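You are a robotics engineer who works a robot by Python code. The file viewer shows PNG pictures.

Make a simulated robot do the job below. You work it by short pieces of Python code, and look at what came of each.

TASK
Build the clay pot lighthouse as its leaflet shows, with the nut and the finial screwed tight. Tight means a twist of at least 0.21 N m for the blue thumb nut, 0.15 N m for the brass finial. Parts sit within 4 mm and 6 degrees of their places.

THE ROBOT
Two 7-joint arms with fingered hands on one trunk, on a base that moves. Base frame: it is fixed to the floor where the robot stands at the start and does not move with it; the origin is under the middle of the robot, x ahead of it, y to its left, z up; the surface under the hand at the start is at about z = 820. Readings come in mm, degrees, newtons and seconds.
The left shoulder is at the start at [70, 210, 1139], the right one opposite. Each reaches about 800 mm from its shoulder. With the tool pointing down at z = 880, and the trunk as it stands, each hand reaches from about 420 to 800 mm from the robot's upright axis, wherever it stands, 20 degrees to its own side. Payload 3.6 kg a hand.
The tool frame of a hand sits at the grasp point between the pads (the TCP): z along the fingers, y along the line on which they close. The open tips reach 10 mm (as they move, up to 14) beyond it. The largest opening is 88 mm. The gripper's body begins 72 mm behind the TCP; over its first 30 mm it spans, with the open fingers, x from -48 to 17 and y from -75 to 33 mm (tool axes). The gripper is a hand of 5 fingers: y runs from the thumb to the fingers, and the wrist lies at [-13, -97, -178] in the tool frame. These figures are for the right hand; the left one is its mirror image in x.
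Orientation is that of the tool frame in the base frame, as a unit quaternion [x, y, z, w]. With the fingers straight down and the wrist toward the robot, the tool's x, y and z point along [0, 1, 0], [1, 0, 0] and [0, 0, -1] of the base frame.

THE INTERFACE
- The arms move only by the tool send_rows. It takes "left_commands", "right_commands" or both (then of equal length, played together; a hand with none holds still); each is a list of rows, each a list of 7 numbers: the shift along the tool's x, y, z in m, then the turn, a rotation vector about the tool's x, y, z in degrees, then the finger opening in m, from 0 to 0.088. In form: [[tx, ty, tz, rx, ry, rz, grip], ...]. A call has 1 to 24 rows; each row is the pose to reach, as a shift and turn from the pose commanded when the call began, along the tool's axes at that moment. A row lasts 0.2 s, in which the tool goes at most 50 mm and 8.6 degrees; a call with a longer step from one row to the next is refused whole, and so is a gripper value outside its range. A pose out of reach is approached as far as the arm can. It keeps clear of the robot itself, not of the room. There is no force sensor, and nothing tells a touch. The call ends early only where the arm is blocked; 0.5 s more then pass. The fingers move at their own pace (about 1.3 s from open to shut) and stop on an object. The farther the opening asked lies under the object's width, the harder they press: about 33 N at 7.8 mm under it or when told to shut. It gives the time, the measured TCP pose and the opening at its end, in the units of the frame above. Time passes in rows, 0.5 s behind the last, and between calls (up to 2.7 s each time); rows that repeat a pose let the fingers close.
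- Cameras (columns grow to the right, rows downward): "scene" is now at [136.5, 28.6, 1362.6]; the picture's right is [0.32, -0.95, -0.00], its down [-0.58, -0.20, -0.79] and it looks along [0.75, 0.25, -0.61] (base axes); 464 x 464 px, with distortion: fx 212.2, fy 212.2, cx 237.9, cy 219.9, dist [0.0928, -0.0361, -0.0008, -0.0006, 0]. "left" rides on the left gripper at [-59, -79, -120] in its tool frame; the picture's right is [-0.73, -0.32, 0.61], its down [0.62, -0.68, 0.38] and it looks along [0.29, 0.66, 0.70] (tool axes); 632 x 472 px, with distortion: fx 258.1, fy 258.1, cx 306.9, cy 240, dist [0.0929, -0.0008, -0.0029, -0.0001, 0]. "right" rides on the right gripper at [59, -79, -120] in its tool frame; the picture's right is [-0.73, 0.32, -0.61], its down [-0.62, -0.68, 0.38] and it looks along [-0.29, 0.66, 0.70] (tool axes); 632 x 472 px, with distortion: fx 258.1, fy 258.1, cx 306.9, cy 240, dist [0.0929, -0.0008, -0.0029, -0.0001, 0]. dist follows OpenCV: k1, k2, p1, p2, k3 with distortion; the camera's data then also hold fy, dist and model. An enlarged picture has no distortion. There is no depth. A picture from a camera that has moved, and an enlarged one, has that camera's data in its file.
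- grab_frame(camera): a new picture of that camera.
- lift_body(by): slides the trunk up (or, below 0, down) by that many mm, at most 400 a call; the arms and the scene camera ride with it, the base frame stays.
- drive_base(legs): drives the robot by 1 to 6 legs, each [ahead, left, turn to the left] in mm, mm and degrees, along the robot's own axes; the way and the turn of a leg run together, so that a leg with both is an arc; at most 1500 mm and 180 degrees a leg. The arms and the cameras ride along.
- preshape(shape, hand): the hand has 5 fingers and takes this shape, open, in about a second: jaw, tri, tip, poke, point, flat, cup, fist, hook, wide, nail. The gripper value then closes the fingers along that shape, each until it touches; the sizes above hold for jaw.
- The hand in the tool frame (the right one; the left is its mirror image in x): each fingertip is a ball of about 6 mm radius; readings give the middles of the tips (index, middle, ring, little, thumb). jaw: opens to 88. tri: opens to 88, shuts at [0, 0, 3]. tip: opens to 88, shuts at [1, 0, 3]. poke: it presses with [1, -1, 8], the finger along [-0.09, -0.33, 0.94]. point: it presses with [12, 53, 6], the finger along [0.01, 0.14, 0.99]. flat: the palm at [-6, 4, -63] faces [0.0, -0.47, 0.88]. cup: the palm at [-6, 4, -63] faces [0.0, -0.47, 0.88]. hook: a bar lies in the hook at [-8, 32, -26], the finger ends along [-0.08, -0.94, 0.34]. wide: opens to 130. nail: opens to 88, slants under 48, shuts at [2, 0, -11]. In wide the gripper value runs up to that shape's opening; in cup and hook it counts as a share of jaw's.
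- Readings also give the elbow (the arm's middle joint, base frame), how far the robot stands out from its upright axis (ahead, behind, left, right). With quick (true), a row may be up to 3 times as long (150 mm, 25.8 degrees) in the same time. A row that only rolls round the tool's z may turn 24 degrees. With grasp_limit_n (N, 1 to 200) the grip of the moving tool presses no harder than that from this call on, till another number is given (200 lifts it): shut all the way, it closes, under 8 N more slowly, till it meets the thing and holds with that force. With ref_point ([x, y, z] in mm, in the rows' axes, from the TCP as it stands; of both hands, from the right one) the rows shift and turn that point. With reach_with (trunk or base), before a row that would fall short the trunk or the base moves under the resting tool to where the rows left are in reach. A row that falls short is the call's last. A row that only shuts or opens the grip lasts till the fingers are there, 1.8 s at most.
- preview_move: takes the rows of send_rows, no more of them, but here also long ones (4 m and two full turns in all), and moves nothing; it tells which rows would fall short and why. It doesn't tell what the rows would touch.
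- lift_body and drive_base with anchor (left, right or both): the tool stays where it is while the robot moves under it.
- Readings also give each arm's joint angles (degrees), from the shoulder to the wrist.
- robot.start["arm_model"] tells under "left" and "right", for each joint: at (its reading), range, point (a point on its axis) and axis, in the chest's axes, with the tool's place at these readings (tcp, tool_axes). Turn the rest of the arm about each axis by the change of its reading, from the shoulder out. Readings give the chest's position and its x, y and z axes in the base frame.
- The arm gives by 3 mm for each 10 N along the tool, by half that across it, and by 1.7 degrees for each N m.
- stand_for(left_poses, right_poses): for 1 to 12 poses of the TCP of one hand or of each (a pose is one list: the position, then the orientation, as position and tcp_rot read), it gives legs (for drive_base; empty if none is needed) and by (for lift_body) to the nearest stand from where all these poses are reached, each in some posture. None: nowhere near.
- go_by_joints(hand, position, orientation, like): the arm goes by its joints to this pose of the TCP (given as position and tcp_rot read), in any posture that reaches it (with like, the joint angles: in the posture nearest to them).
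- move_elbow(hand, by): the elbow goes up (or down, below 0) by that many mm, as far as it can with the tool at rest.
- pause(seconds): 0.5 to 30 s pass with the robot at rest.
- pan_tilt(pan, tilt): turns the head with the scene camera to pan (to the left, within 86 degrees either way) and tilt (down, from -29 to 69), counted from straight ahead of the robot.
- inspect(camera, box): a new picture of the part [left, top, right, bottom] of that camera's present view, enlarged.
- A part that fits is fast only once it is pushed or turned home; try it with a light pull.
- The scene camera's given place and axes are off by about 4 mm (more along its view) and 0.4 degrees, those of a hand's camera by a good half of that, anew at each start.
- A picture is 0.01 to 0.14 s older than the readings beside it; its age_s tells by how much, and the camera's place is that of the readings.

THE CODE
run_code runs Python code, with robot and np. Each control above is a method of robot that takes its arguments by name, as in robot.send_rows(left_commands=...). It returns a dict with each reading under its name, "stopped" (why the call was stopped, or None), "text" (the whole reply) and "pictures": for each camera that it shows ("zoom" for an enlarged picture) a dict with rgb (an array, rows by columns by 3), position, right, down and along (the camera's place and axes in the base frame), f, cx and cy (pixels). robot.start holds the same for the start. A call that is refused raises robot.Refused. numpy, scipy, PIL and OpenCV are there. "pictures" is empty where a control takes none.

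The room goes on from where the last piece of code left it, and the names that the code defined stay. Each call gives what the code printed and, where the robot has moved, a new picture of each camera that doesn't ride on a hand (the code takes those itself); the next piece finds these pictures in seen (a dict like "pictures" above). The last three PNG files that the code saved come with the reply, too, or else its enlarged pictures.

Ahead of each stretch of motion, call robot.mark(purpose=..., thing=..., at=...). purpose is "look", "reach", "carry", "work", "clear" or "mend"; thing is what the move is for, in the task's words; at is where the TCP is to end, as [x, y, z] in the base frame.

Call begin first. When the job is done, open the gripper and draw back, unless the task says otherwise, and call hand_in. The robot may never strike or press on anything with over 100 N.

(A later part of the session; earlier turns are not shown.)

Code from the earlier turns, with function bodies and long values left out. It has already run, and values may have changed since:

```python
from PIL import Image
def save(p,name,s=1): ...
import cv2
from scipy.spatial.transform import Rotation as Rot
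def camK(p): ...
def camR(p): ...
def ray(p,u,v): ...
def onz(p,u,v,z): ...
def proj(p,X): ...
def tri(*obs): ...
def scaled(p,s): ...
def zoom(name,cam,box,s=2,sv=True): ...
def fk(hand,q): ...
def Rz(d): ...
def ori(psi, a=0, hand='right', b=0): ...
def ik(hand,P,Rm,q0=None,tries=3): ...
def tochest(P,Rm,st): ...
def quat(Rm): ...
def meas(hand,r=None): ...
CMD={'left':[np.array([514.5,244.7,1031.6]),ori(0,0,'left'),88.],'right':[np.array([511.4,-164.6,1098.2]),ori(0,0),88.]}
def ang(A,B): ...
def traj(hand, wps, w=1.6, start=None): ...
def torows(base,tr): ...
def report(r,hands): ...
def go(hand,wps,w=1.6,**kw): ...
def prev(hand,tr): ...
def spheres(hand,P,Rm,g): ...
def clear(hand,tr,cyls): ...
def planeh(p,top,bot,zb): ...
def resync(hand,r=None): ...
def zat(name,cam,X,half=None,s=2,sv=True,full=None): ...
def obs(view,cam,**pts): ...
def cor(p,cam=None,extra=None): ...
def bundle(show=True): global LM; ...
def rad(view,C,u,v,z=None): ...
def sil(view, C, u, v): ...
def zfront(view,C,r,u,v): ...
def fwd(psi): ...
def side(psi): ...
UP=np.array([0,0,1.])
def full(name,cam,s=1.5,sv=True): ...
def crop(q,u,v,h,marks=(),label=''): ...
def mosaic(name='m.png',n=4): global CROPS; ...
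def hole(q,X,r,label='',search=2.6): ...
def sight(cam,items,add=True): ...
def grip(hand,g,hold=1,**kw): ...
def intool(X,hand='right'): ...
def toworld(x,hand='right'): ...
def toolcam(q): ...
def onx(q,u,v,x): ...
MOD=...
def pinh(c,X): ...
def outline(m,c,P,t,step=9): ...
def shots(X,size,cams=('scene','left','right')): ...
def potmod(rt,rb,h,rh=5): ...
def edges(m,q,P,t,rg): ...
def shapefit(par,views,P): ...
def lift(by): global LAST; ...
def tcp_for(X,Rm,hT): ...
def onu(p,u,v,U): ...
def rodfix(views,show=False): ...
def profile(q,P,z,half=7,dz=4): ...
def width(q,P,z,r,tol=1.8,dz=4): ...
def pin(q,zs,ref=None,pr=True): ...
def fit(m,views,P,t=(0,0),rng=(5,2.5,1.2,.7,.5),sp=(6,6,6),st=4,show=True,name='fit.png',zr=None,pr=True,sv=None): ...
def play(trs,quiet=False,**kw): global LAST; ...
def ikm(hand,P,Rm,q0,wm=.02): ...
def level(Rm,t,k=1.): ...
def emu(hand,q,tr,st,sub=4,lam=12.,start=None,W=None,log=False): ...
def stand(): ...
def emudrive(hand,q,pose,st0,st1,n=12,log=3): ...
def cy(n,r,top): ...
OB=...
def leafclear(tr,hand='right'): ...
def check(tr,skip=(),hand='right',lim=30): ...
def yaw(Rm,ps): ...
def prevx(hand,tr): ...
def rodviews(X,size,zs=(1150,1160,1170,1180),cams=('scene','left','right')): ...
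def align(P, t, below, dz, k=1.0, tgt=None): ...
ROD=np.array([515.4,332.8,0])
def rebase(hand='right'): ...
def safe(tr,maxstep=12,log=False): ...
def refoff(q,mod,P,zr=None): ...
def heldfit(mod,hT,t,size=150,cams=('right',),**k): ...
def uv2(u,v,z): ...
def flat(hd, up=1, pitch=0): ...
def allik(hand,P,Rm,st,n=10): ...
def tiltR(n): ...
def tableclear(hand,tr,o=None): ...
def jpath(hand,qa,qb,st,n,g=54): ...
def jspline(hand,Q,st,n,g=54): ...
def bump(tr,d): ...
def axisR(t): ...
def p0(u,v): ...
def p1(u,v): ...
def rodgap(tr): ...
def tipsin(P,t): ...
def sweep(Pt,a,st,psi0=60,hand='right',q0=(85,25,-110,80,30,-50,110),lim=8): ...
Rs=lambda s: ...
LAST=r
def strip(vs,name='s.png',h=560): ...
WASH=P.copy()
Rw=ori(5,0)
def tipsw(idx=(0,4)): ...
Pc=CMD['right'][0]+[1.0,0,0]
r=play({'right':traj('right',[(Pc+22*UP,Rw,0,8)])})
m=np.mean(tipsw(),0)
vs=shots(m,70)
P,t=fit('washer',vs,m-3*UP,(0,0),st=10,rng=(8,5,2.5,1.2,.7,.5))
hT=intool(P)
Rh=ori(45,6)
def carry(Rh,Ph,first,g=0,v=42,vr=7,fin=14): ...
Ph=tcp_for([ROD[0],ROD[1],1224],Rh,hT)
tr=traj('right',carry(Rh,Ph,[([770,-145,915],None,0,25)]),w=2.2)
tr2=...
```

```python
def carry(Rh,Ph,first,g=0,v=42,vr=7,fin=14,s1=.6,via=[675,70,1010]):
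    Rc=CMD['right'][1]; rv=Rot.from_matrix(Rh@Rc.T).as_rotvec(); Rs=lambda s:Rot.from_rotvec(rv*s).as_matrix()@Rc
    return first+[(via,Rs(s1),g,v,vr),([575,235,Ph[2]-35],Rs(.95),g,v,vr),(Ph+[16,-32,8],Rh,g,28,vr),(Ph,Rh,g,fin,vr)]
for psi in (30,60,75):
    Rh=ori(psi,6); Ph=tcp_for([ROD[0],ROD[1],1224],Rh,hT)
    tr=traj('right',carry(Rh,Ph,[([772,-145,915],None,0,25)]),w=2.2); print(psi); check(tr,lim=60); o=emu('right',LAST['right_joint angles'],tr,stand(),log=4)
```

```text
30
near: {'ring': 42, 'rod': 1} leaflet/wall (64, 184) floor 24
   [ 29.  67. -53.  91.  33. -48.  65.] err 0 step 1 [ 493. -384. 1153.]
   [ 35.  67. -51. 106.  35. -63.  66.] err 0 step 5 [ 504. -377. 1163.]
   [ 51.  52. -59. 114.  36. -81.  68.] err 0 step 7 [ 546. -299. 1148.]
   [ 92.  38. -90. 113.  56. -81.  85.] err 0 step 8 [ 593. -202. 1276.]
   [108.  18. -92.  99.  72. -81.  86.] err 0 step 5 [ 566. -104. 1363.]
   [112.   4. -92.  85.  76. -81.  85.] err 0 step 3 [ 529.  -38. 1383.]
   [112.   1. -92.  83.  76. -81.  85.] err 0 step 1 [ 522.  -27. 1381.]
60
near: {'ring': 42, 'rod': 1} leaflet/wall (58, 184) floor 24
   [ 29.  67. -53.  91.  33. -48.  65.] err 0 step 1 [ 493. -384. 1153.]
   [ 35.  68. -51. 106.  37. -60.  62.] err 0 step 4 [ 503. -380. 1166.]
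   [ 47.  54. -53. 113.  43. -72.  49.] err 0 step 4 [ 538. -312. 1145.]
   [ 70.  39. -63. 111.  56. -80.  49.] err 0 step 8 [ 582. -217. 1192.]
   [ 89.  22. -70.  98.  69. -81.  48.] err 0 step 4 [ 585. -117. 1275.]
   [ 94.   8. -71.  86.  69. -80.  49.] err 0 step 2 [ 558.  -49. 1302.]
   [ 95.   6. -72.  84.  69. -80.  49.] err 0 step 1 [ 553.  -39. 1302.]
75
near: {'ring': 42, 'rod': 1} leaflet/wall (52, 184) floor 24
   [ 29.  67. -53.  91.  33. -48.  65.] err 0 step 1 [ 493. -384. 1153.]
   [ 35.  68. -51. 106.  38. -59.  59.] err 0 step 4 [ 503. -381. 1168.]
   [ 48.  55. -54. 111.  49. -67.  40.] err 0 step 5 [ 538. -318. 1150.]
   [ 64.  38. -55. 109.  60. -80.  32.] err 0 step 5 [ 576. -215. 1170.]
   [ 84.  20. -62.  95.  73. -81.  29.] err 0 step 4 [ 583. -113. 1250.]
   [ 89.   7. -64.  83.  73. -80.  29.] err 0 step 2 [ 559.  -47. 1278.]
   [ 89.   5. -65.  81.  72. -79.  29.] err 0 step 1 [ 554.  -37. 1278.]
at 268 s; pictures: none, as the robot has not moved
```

```python
r=robot.pan_tilt(pan=-12,tilt=32); LAST=r; print(r['right_opening'])
assert r['right_opening']>12
Rh=ori(55,6); Ph=tcp_for([ROD[0],ROD[1],1224],Rh,hT)
tr=traj('right',carry(Rh,Ph,[([772,-145,915],None,0,25)]),w=2.2); safe(tr,14)
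robot.mark(purpose='carry',thing='washer',at=[ROD[0],ROD[1],1130])
r=play({'right':tr}); print(r['right_fingertips'])
vs=rodviews(toworld(hT),70,zs=(1160,1170,1180)); 
P,t=fit('washer',vs,toworld(hT),(0,0),st=8,rng=(5,2.5,1.2,.7,.5)); print(intool(P),P-[ROD[0],ROD[1],1224])
strip(shots(toworld([0,0,-40]),170))
```

```text
20.3
emu step 9.9 err 0.0 end [ 97.   6. -75.  84.  69. -80.  56.]
23 rows; every row is in reach
right t 274.8 pos [ 513.7  335.  1220. ] err [-0.7  1.7  0.7] rot err [0.07, 0.1, 0.16] open 21.0 q [109.0, 7.8, -90.1, 84.9, 81.3, -67.8, 58.9] elb [544.6, -49.0, 1366.8]
stopped: None | chest [121.9, -33.8, 1265.7] base [122.4, -37.8, 29.7]
[[1.8, 16.1, -10.1], [-7.2, -2.6, -48.4], [-20.6, -3.7, -52.6], [-31.1, -4.3, -58.9], [2.2, -18.5, -11.0]]
pin scene -0.03 n 2 spread 0.0
pin left 1.3 n 3 spread 0.02
pin right -0.75 n 3 spread 0.02
fit [512.89, 335.01, 1224.09] tilt [-9.56, -13.74] ['scene 30/79 [-0.5  0.1 -0.2]', 'left 88/106 [-0.2 -0.4  0.1]', 'right 133/186 [0.3 0.1 0. ]']
[ 1.1 -0.5 -4. ] [-2.5  2.2  0.1]
at 275 s; pictures: scene, fit.png, s.png
```

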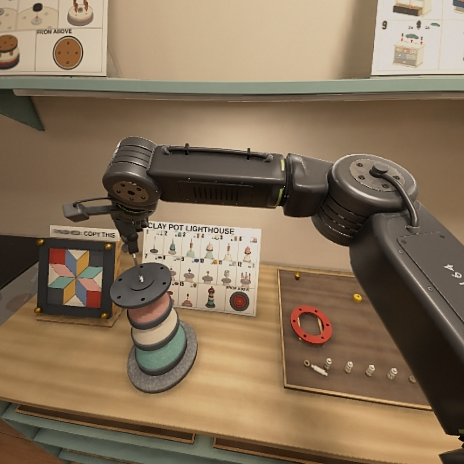

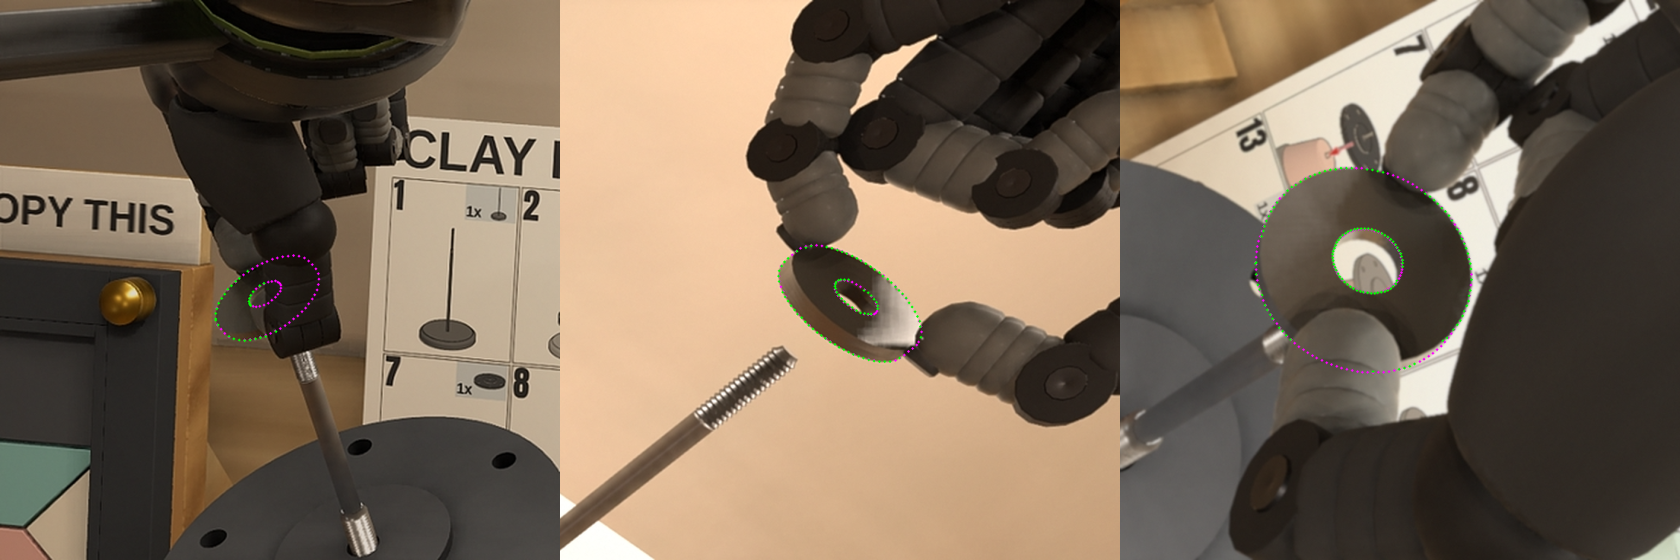

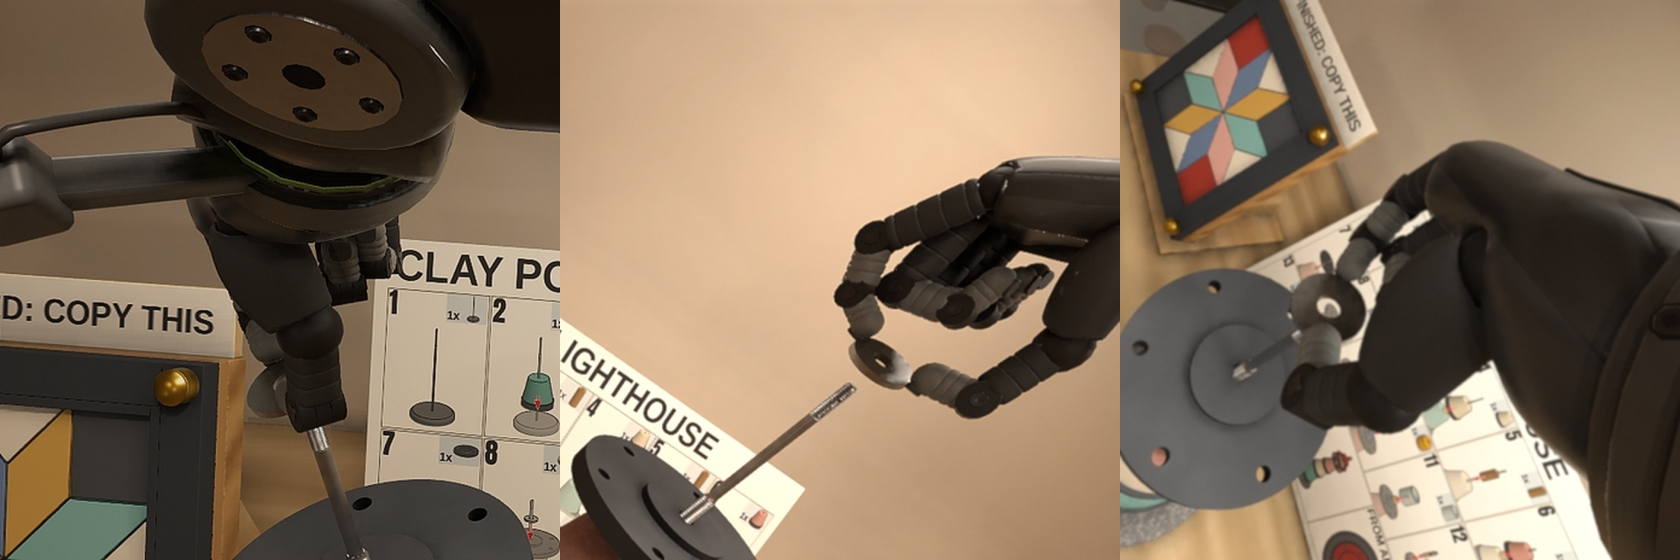

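```python
hT=intool(P); P1,R1=align(P,t,1.2,6)
tr=traj('right',[(P1,R1,0,6,5)]); safe(tr); r=play({'right':tr}); print(r['right_fingertips'])
vs=rodviews(toworld(hT),70,zs=(1160,1170,1180)); 
P,t=fit('washer',vs,toworld(hT),(0,0),st=8,rng=(3,2,1.2,.7,.5)); print(intool(P),P-[ROD[0],ROD[1],1210])
```

```text
emu step 2.8 err 0.0 end [102.  15. -86.  88.  84. -58.  61.]
5 rows; every row is in reach
right t 276.2 pos [ 513.9  332.7 1214.1] err [-2.   0.9  0.7] rot err [0.07, 0.05, 0.23] open 21.0 q [101.4, 15.1, -85.2, 88.7, 83.5, -58.7, 60.9] elb [570.7, -83.7, 1327.1]
stopped: None | chest [122.2, -33.9, 1265.7] base [122.4, -37.8, 29.7]
[[1.8, 16.1, -10.1], [-7.2, -2.6, -48.4], [-20.6, -3.7, -52.6], [-31.1, -4.3, -58.9], [1.6, -17.5, -11.3]]
pin scene 0.14 n 2 spread 0.02
pin left 1.35 n 3 spread 0.02
pin failed right [[0.45, 1.65], [-0.28, 1.57], [1.25, 1.75]]
fit [515.23, 331.29, 1219.18] tilt [-0.52, -0.86] ['scene 32/78 [-0.5  0.  -0.4]', 'left 86/97 [-0.1 -0.  -0.6]', 'right 121/186 [ 0.3 -0.   0.4]']
[ 0.2 -0.4 -5.4] [-0.2 -1.5  9.2]
at 276 s; pictures: scene, fit.png
```

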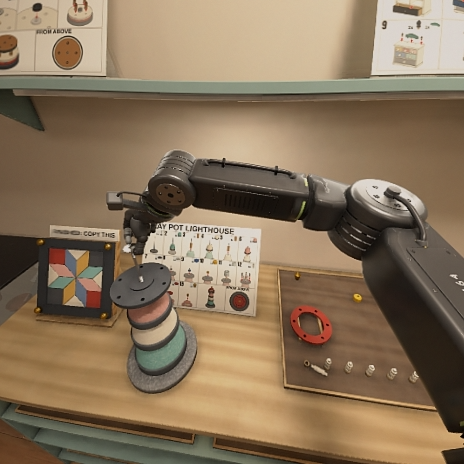

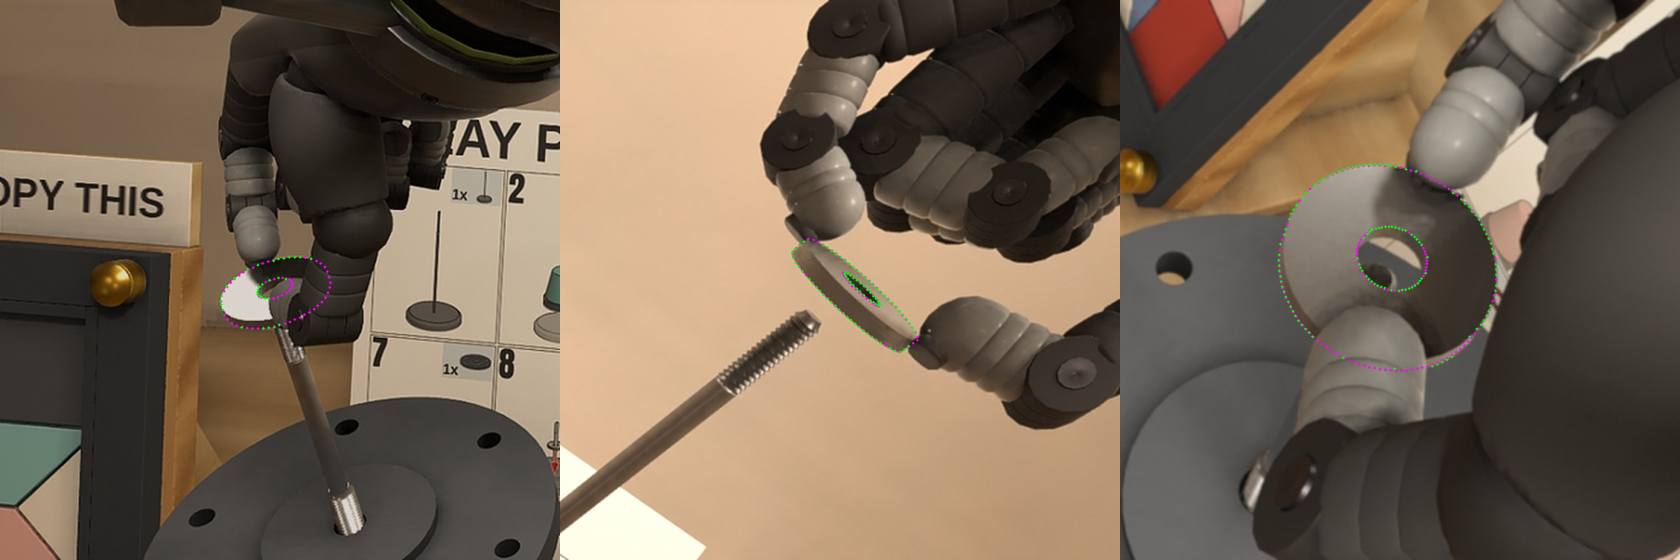

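```python
hT=intool(P); P1=CMD['right'][0]+[0.2,1.4,0]; R1=CMD['right'][1]; z0=P[2]
tr=traj('right',[(P1-3*UP,R1,0,3),(P1+(1203-z0)*UP,R1,0,5),(P1+(1160-z0)*UP,R1,0,14)]); safe(tr); r=play({'right':tr}); print(r['right_fingertips'])
vs=rodviews(toworld(hT),70,zs=(1172,1178,1184)); 
P,t=fit('washer',vs,toworld(hT),(0,0),st=8,rng=(3,2,1.2,.7,.5)); print(intool(P),P-[ROD[0],ROD[1],1210])
strip(shots(ROD+1195*UP,130))
```

```text
emu step 1.5 err 0.0 end [ 96.  16. -89.  91.  77. -54.  64.]
9 rows; every row is in reach
right t 278.3 pos [ 516.   333.  1154.5] err [-0.1 -0.2  0.3] rot err [0.07, 0.05, 0.23] open 21.0 q [95.9, 16.0, -89.4, 91.5, 76.4, -53.4, 64.1] elb [574.0, -83.7, 1299.1]
stopped: None | chest [121.6, -33.6, 1269.2] base [122.4, -37.8, 29.7]
[[1.8, 16.1, -10.1], [-7.2, -2.6, -48.4], [-20.6, -3.7, -52.6], [-31.1, -4.3, -58.9], [1.6, -17.5, -11.3]]
pin scene 0.2 n 2 spread 0.1
pin left 1.3 n 3 spread 0.15
pin right -0.45 n 2 spread 0.0
fit [515.52, 332.6, 1159.0] tilt [-1.47, -2.38] ['scene 38/75 [-0.1 -0.  -0. ]', 'left 57/90 [-0.  -0.4  0.3]', 'right 108/185 [ 0.   0.2 -0.1]']
[ 1.9 -0.6 -4.1] [  0.1  -0.2 -51. ]
at 278 s; pictures: scene, fit.png, s.png
```

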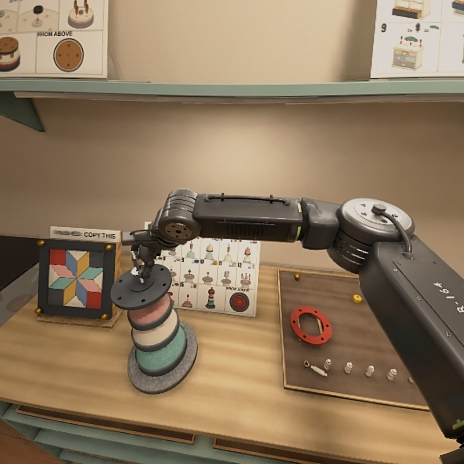

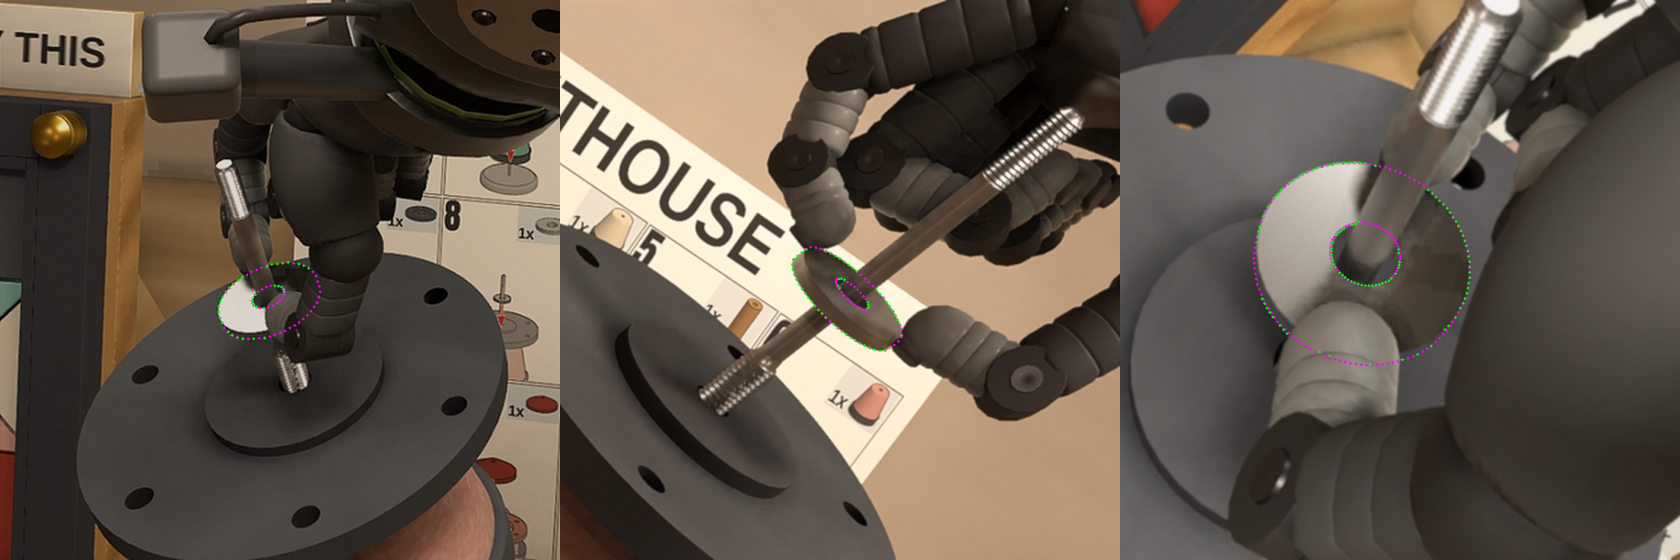

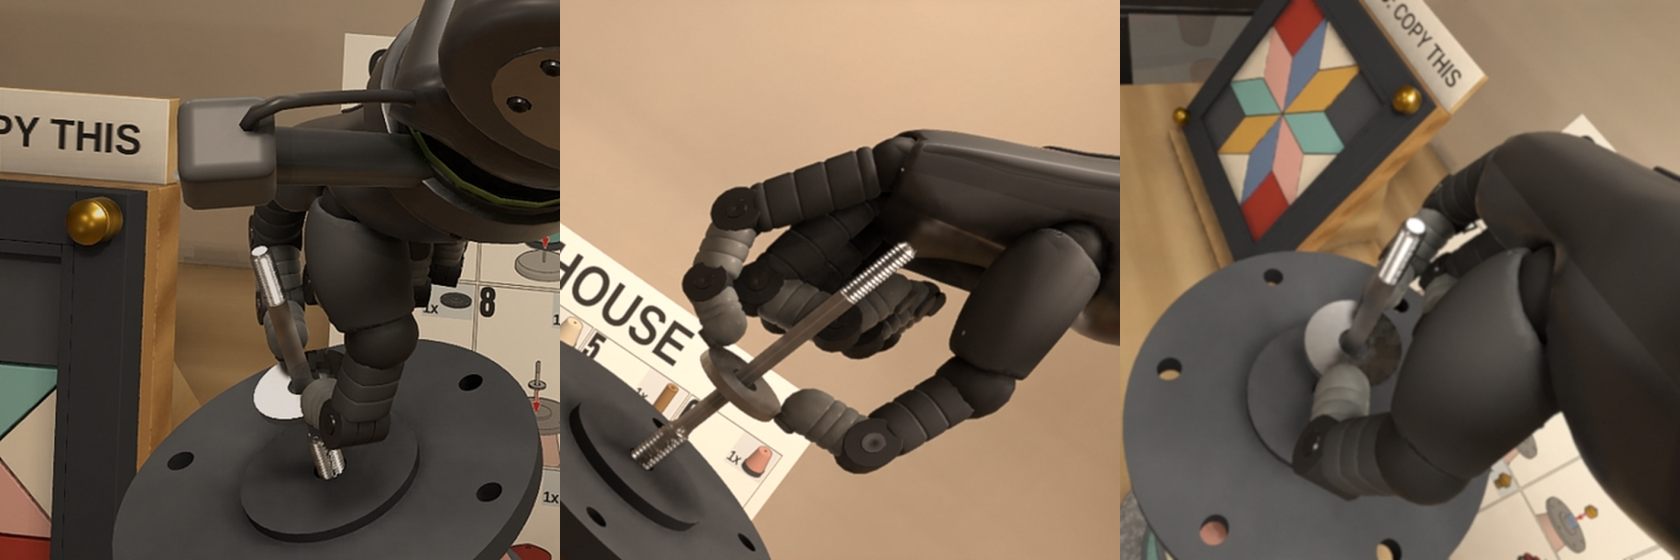

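```python
hT=intool(P); P1=CMD['right'][0]+[-0.1,0.2,0]; z0=P[2]
tr=traj('right',[(P1+(1143-z0)*UP,R1,0,9),(P1+(1135-z0)*UP,R1,0,3),(P1+(1128.5-z0)*UP,R1,0,4)]); safe(tr); r=play({'right':tr}); print(r['right_fingertips'])
vs=rodviews(toworld(hT),70,zs=(1150,1160,1170)); 
P,t=fit('washer',vs,toworld(hT),(0,0),st=8,rng=(3,2,1.2,.7,.5)); print(intool(P),P-[ROD[0],ROD[1],0])
```

```text
emu step 0.9 err 0.0 end [ 93.  16. -91.  92.  73. -51.  66.]
8 rows; every row is in reach
right t 280.3 pos [ 514.8  333.5 1124.3] err [-1.2  0.1  0.6] rot err [-0.08, 0.0, 0.11] open 20.3 q [92.8, 16.0, -90.9, 92.0, 72.5, -51.4, 65.5] elb [576.1, -81.4, 1283.0]
stopped: None | chest [121.6, -33.7, 1269.2] base [122.4, -37.8, 29.7]
[[2.3, 15.3, -11.7], [-7.2, -2.6, -48.4], [-20.6, -3.7, -52.6], [-31.1, -4.3, -58.9], [3.0, -19.4, -11.5]]
pin scene 0.14 n 2 spread 0.02
pin left 1.45 n 3 spread 0.12
pin right 0.27 n 3 spread 0.15
fit [515.14, 332.98, 1128.58] tilt [-3.01, -2.56] ['scene 35/73 [-0.2  0.  -0.2]', 'left 52/89 [-0.3 -0.7  0.1]', 'right 91/185 [0.2 0.3 0. ]']
[ 1.1 -0.2 -4.2] [  -0.3    0.2 1128.6]
at 280 s; pictures: scene, fit.png
```

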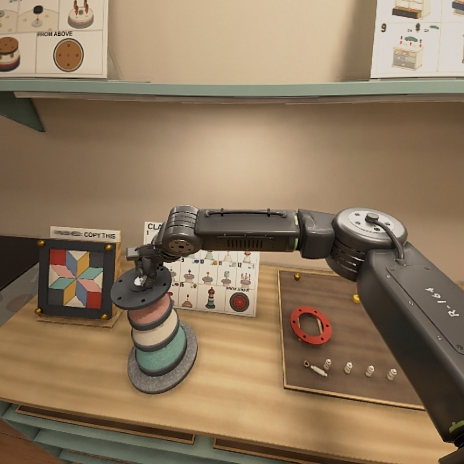

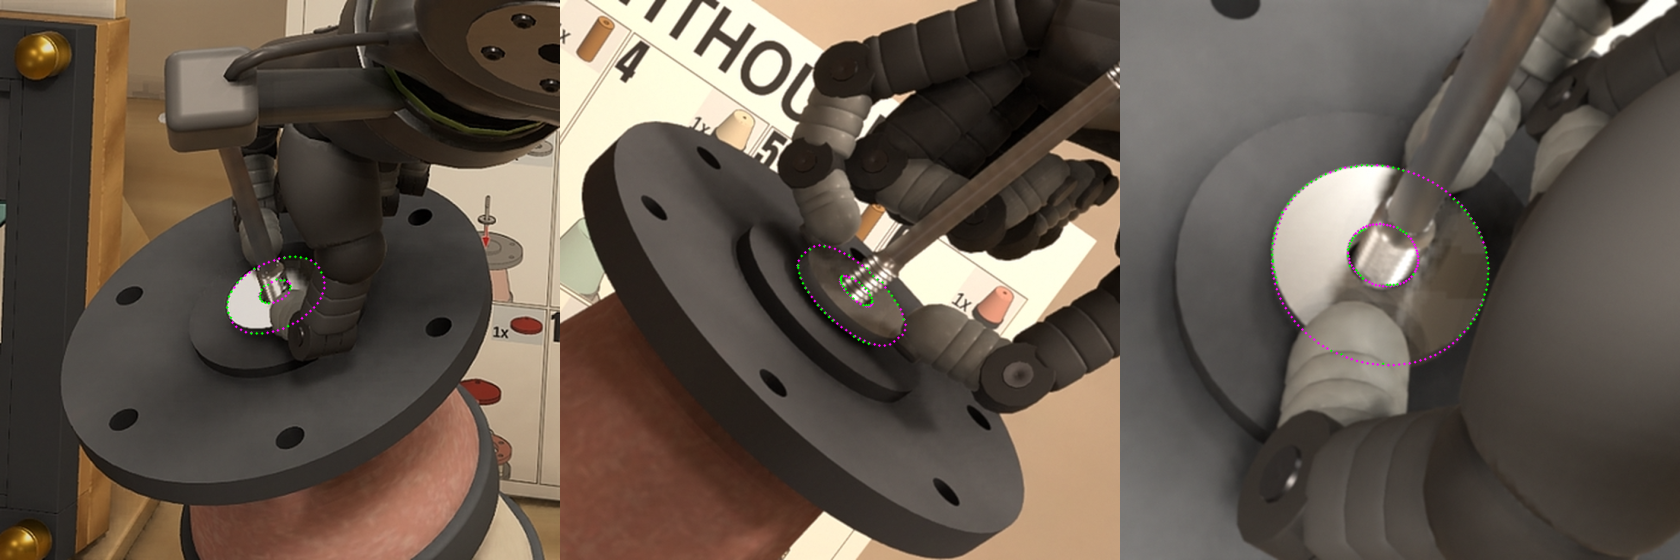

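```python
NUT=np.array([827.1,-390.4,842.2]); Rn=ori(-45,25); Pc,Rc,_=CMD['right']
def back(Rn,Pn,first,g,v=44,vr=7.5,via=[690,20,1040],s1=.45):
    Rc=CMD['right'][1]; rv=Rot.from_matrix(Rn@Rc.T).as_rotvec(); Rs=lambda s:Rot.from_rotvec(rv*s).as_matrix()@Rc
    return first+[(via,Rs(s1),g,v,vr),(Pn,Rn,g,v,vr)]
d=side(55) if False else Rz(-35)@[1,0,0]
tr=[(Pc,Rc,38)]*1+traj('right',back(Rn,NUT+[-12,0,65],[(Pc+d*12+22*UP,Rc,38,12),(Pc+d*70+55*UP,Rc,38,30)],38),start=[Pc,Rc,38],w=2)
check(tr[4:],lim=50); safe(tr,14,log=4)
```

```text
near: {'rod': 29, 'tower3': 39, 'gal': 23, 'boss': 31} leaflet/wall (71, 210) floor 63
   [ 93.  16. -91.  92.  72. -51.  66.] err 0 step 0 [ 576.  -87. 1285.]
   [ 95.  20. -88.  91.  79. -54.  58.] err 0 step 4 [ 582. -110. 1299.]
   [ 93.  43. -91. 109.  68. -54.  73.] err 0 step 7 [ 590. -229. 1285.]
   [ 85.  66. -95. 121.  48. -53.  92.] err 0 step 5 [ 548. -348. 1253.]
   [ 77.  85. -98. 119.  36. -46. 104.] err 0 step 4 [ 480. -425. 1253.]
   [  72.   93. -104.  103.   30.  -35.  118.] err 0 step 5 [ 447. -449. 1258.]
   [  68.   89. -108.   81.   33.  -26.  126.] err 0 step 2 [ 461. -440. 1248.]
   [  68.   89. -108.   81.   33.  -26.  126.] err 0 step 2 [ 461. -440. 1248.]
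emu step 7.3 err 0.0 end [  68.   89. -108.   81.   33.  -26.  126.]
25 rows; every row is in reach
at 280 s; pictures: scene
```

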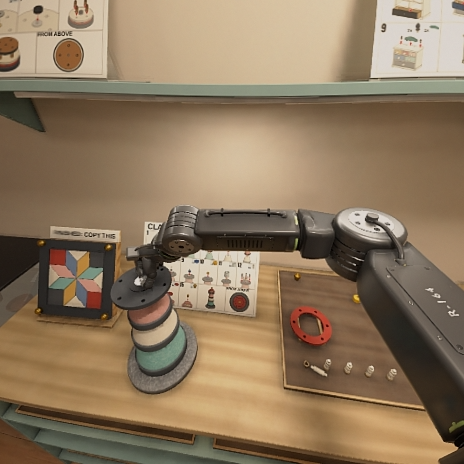

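```python
robot.mark(purpose='clear',thing='washer',at=(Pc+d*70+55*UP).tolist())
r=play({'right':tr[:6]},quiet=True) if False else None
r=play({'right':tr[:1]},quiet=True); print(r['right_opening'])
robot.mark(purpose='reach',thing='blue thumb nut',at=NUT.tolist())
r=play({'right':tr[1:]})
W0=np.array([ROD[0],ROD[1],1126.6])
vs=rodviews(W0,70,zs=(1150,1160,1170),cams=('scene','left')); P,t=fit('washer',vs,W0,(0,0),st=8,rng=(3,2,1.2,.7,.5))
r=robot.preshape(shape='tip',hand='right'); LAST=r; print(r['right_opening'],r['right_fingertips'])
strip(shots(NUT,70,('right','left')),h=700)
```

```text
38.3
right t 287.8 pos [ 814.8 -390.1  907. ] err [-0.3  0.3 -0.2] rot err [-0.14, 0.3, 0.17] open 38.3 q [60.3, 89.0, -100.0, 82.2, 33.0, -27.6, 125.7] elb [462.7, -434.9, 1248.7]
stopped: None | chest [122.0, -36.1, 1267.9] base [122.4, -37.8, 29.7]
pin scene 0.16 n 2 spread 0.12
pin left 0.82 n 3 spread 0.02
fit [515.48, 332.15, 1126.42] tilt [1.8, 6.09] ['scene 27/71 [0.2 0.3 0.3]', 'left 44/84 [-0.2 -0.3 -0.3]']
82.1 [[-0.3, 48.9, 2.8], [-6.7, -2.0, -38.7], [-20.9, -5.4, -47.4], [-29.3, -7.5, -52.3], [2.0, -49.5, 1.9]]
at 289 s; pictures: scene, fit.png, s.png
```

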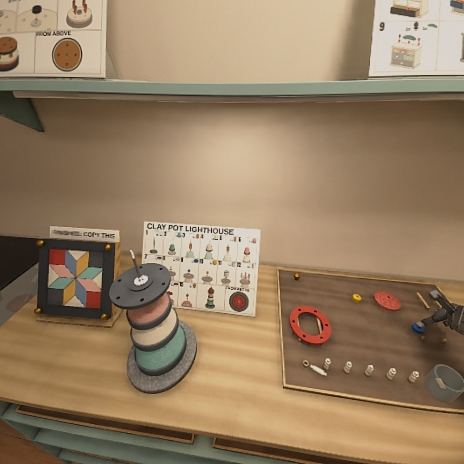

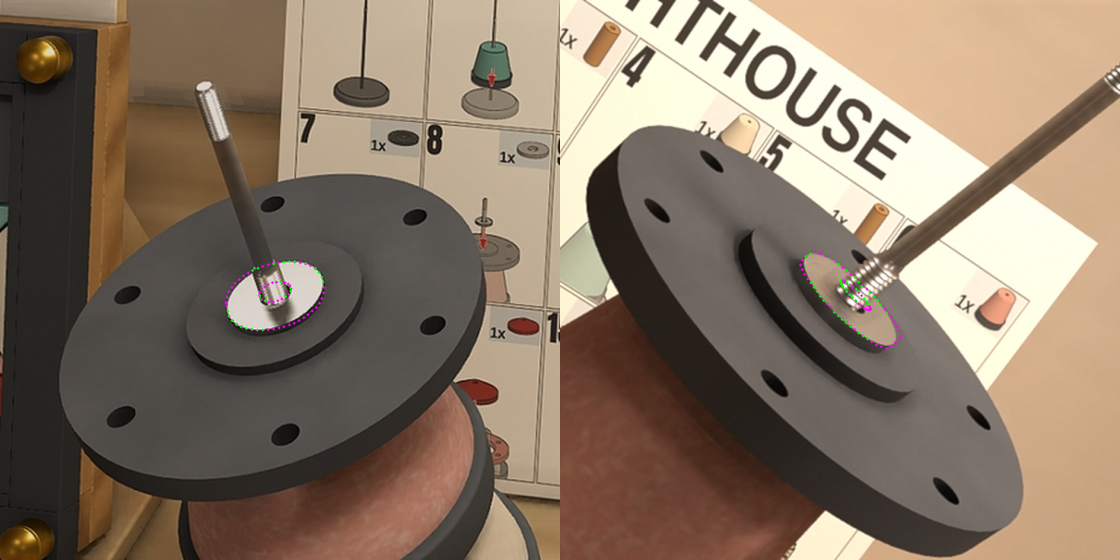

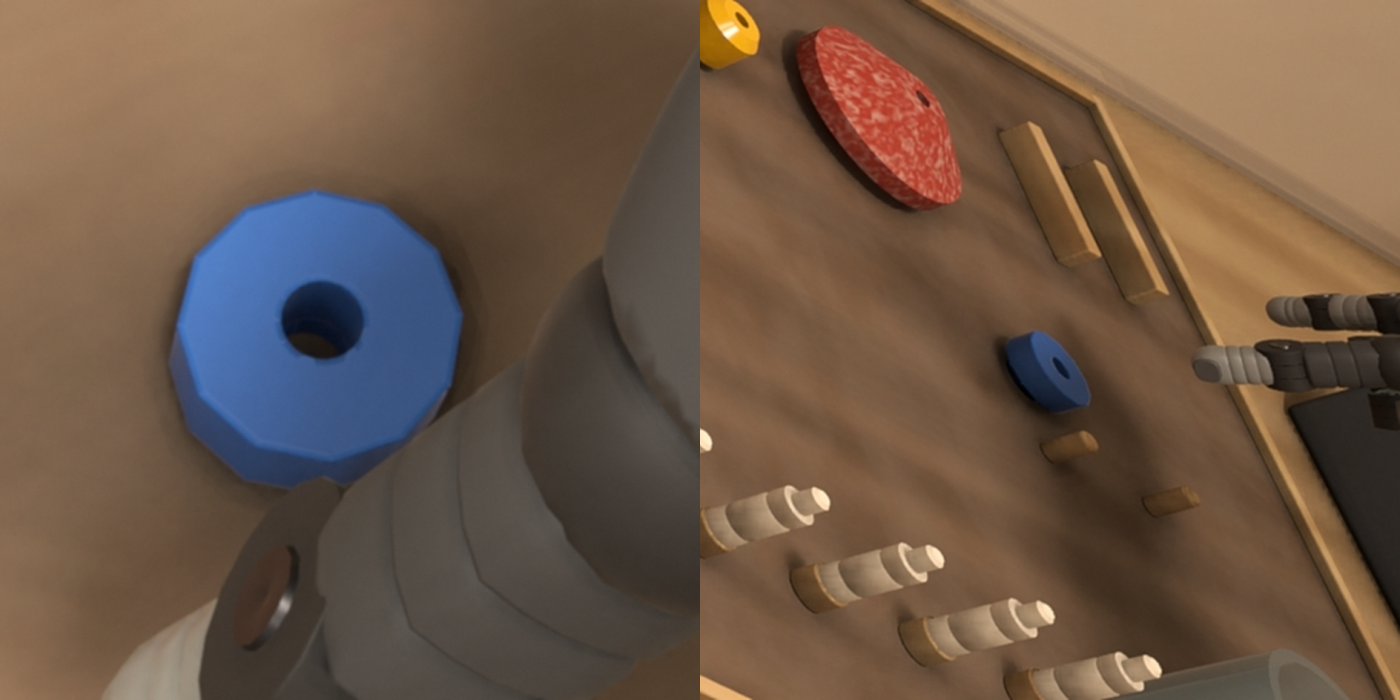

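```python
vs=shots(NUT,70,('scene','left','right'))
MOD['nut']=dict(pieces=[[(14.8,0),(14.8,-10)]],circ=[(4.2,0)])
P,t=fit('nut',vs,NUT,(0,0),st=.5)
cl=cor(vs[1]); u=pinh(cl,P[None])[0]; im=vs[1]['rgb'][int(u[1])-110:int(u[1])+110,int(u[0])-110:int(u[0])+110]
cs=cor(vs[0]); u=pinh(cs,P[None])[0]; im2=vs[0]['rgb'][int(u[1])-110:int(u[1])+110,int(u[0])-110:int(u[0])+110]
g=lambda a:(255*(a/255.)**.6).astype(np.uint8)
Image.fromarray(np.hstack([cv2.resize(g(im),(700,700),interpolation=cv2.INTER_CUBIC),cv2.resize(g(im2),(700,700),interpolation=cv2.INTER_CUBIC)])).save('s.png')
for uv in ((314,190),(247,207),(195,255),(178,328),(460,313),(443,247),(387,205)):
    X_=onz(cor(vs[2]),uv[0]*944/700+160,uv[1]*944/700,P[2]); d_=X_-P; print(np.hypot(*d_[:2]).round(1),(np.degrees(np.arctan2(d_[1],d_[0]))%30).round(1))
print(onz(cl,(1195-700)*944/700+160,493*944/700,842),onz(cl,(1092-700)*944/700+160,440*944/700,842))
```

```text
fit [828.1, -391.52, 840.28] tilt [0.12, 0.19] ['scene 29/60 [-0.2 -1.5  0.4]', 'left 33/51 [ 0.3  0.8 -1.8]', 'right 99/192 [0.  0.2 0.2]']
15.0 13.6
15.2 13.1
15.4 13.1
15.3 14.7
14.8 13.3
15.8 12.7
15.2 11.9
[ 805.5 -447.7  842. ] [ 792.8 -387.9  842. ]
at 289 s; pictures: fit.png, s.png
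```

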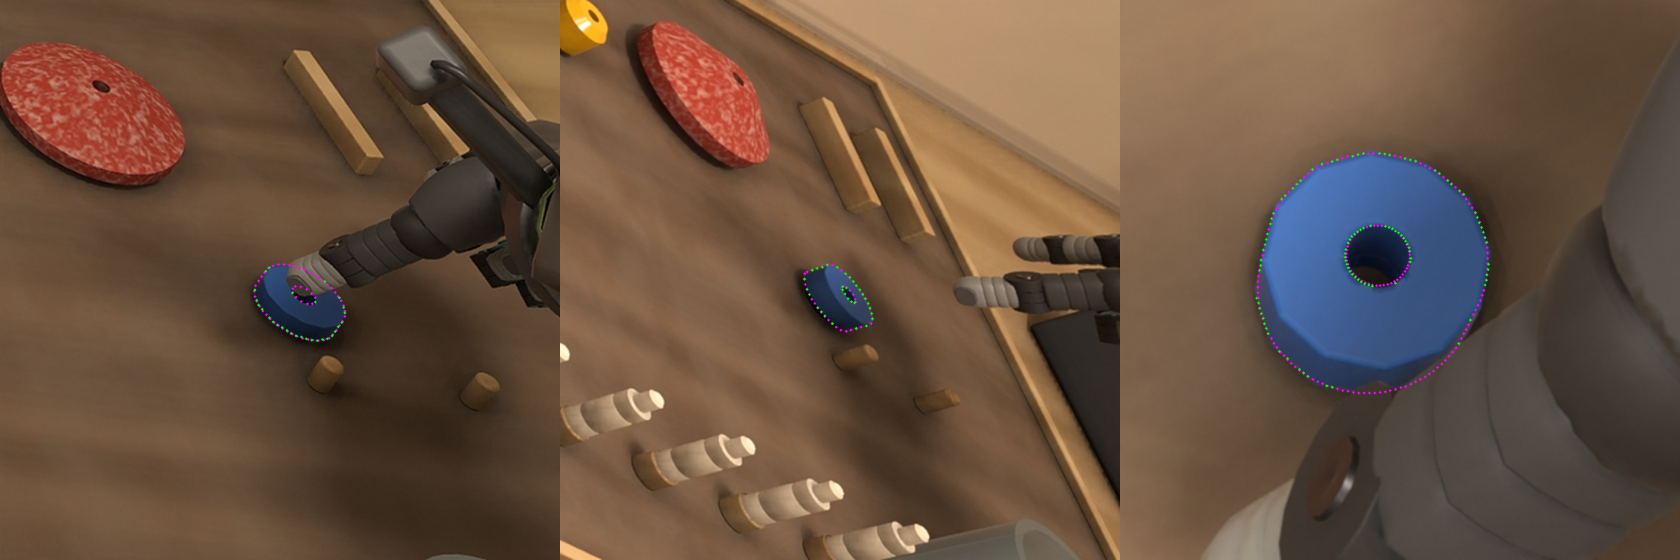

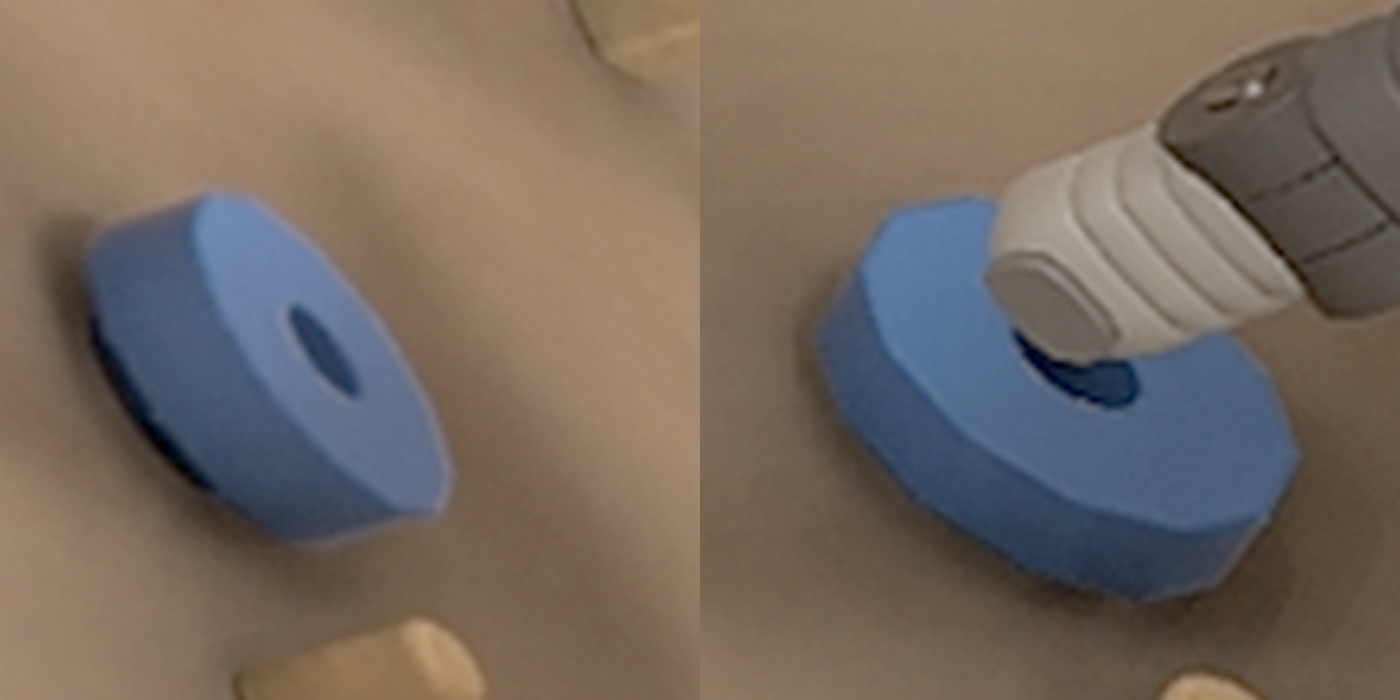

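```python
NUT=np.array([828.0,-391.3,841.5]); Rn=ori(-62,25); mid=np.array([0.7,0,2.6]); Pg=tcp_for(NUT-4.8*UP,Rn,mid)
OB['peg2']=(805.5,-448,4,820,842)
tr=traj('right',[(Pg+[0,0,38],Rn,44,20),(Pg+[0,0,14],Rn,44,12)]); tr=[(a,b,44) for a,b,_ in tr]; safe(tr); r=play({'right':tr}); print(r['right_fingertips'],tipsw())
vs=shots(NUT,70,('scene','left','right')); P,t=fit('nut',vs,NUT,(0,0),st=.5); print(P-np.mean(tipsw(),0))
```

```text
emu step 6.3 err 0.0 end [  56.   77. -101.   73.   31.  -38.  145.]
6 rows; every row is in reach
right t 290.3 pos [ 824.7 -392.5  853.9] err [-1.8 -0.4  1.1] rot err [0.21, 0.05, -0.08] open 44.5 q [55.1, 77.5, -99.8, 72.5, 30.9, -38.2, 145.1] elb [497.6, -400.7, 1210.6]
stopped: None | chest [122.2, -35.8, 1267.9] base [122.4, -37.8, 29.7]
[[1.0, 27.7, 3.7], [-7.1, -2.8, -39.9], [-21.6, -6.2, -46.0], [-32.0, -7.3, -51.1], [0.1, -29.3, 2.9]] [array([ 839.8, -415.8,  850.9]), array([ 812.1, -366. ,  851.4])]
fit [826.97, -391.25, 840.33] tilt [-0.17, 0.09] ['scene 21/60 [ 0.4 -1.2  1. ]', 'left 22/51 [ 0.9  1.1 -1.1]', 'right 112/197 [-0.2  0.1 -0.1]']
[  1.   -0.4 -10.8]
at 290 s; pictures: scene, fit.png
```

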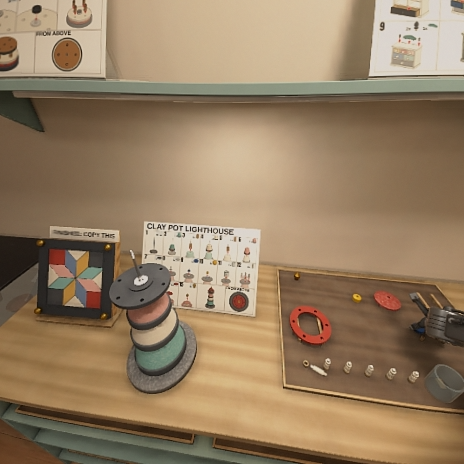

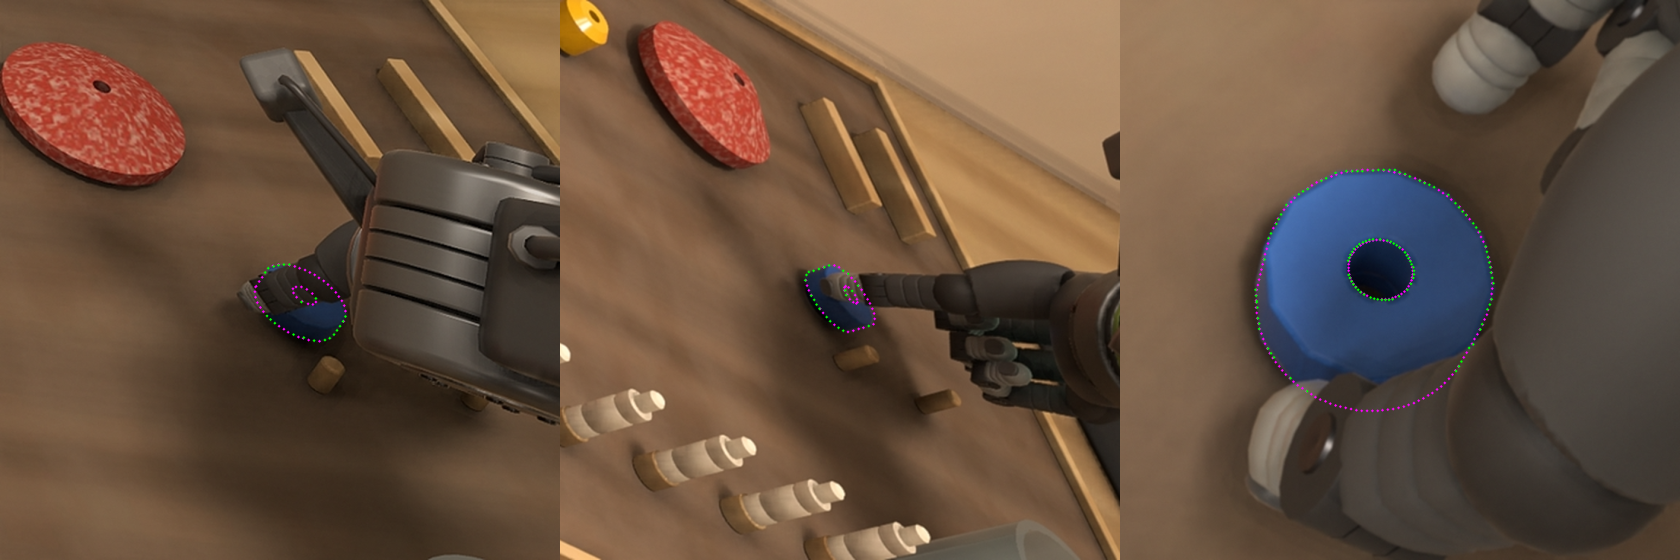

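```python
NUT=P.copy(); Pc=CMD['right'][0]+[0.8,-0.3,-15.4]
r=play({'right':traj('right',[(Pc,Rn,42,6)])}); print(np.mean(tipsw(),0)-NUT)
r=grip('right',0,hold=1,grasp_limit_n=8); print(np.mean(tipsw(),0)-NUT)
robot.mark(purpose='carry',thing='blue thumb nut',at=[ROD[0],ROD[1],1147])
r=play({'right':traj('right',[(Pc+[0,0,15],Rn,0,8),(Pc+[-3,6,50],Rn,0,18)])}); print(r['right_fingertips'])
hT=intool(np.mean(tipsw(),0)+4.8*UP)
P,t=heldfit('nut',hT,(0,0),70,('scene','left','right'),st=8)
```

```text
right t 291.9 pos [ 827.  -392.1  838.5] err [-0.3  0.3  1.1] rot err [0.21, 0.05, -0.08] open 41.2 q [53.2, 75.1, -99.9, 69.1, 30.1, -36.4, 146.8] elb [500.7, -395.4, 1201.0]
stopped: None | chest [121.7, -35.7, 1267.9] base [122.4, -37.9, 29.7]
[ 1.3  0.3 -5.3]
opening 25.8 tips [[-0.2, 19.2, 4.2], [-7.1, -2.8, -39.9], [-21.6, -6.2, -46.0], [-31.0, -6.6, -51.1], [1.0, -21.3, 3.1]] pos err [-0.4 -0.2  1.3]
[ 1.1  0.5 -4.8]
right t 294.4 pos [ 823.  -386.7  888.2] err [-1.3 -0.3  0.8] rot err [0.21, 0.05, -0.08] open 26.1 q [57.3, 82.2, -96.7, 79.6, 32.9, -42.9, 140.3] elb [483.2, -414.6, 1228.9]
stopped: None | chest [122.1, -35.9, 1267.9] base [122.4, -37.8, 29.7]
[[1.1, 19.0, 3.5], [-7.1, -2.9, -46.0], [-20.6, -5.0, -52.1], [-31.4, -6.1, -56.5], [1.2, -19.8, 2.0]]
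fit [824.42, -385.74, 889.03] tilt [-0.9, -1.57] ['scene 10/62 [-0.2  0.1 -0.3]', 'left 17/53 [ 0.7  0.7 -0.5]', 'right 97/195 [-0.1 -0.1  0.1]']
in tool [ 1.9 -0.2 -0. ]
at 294 s; pictures: scene, fit.png
```

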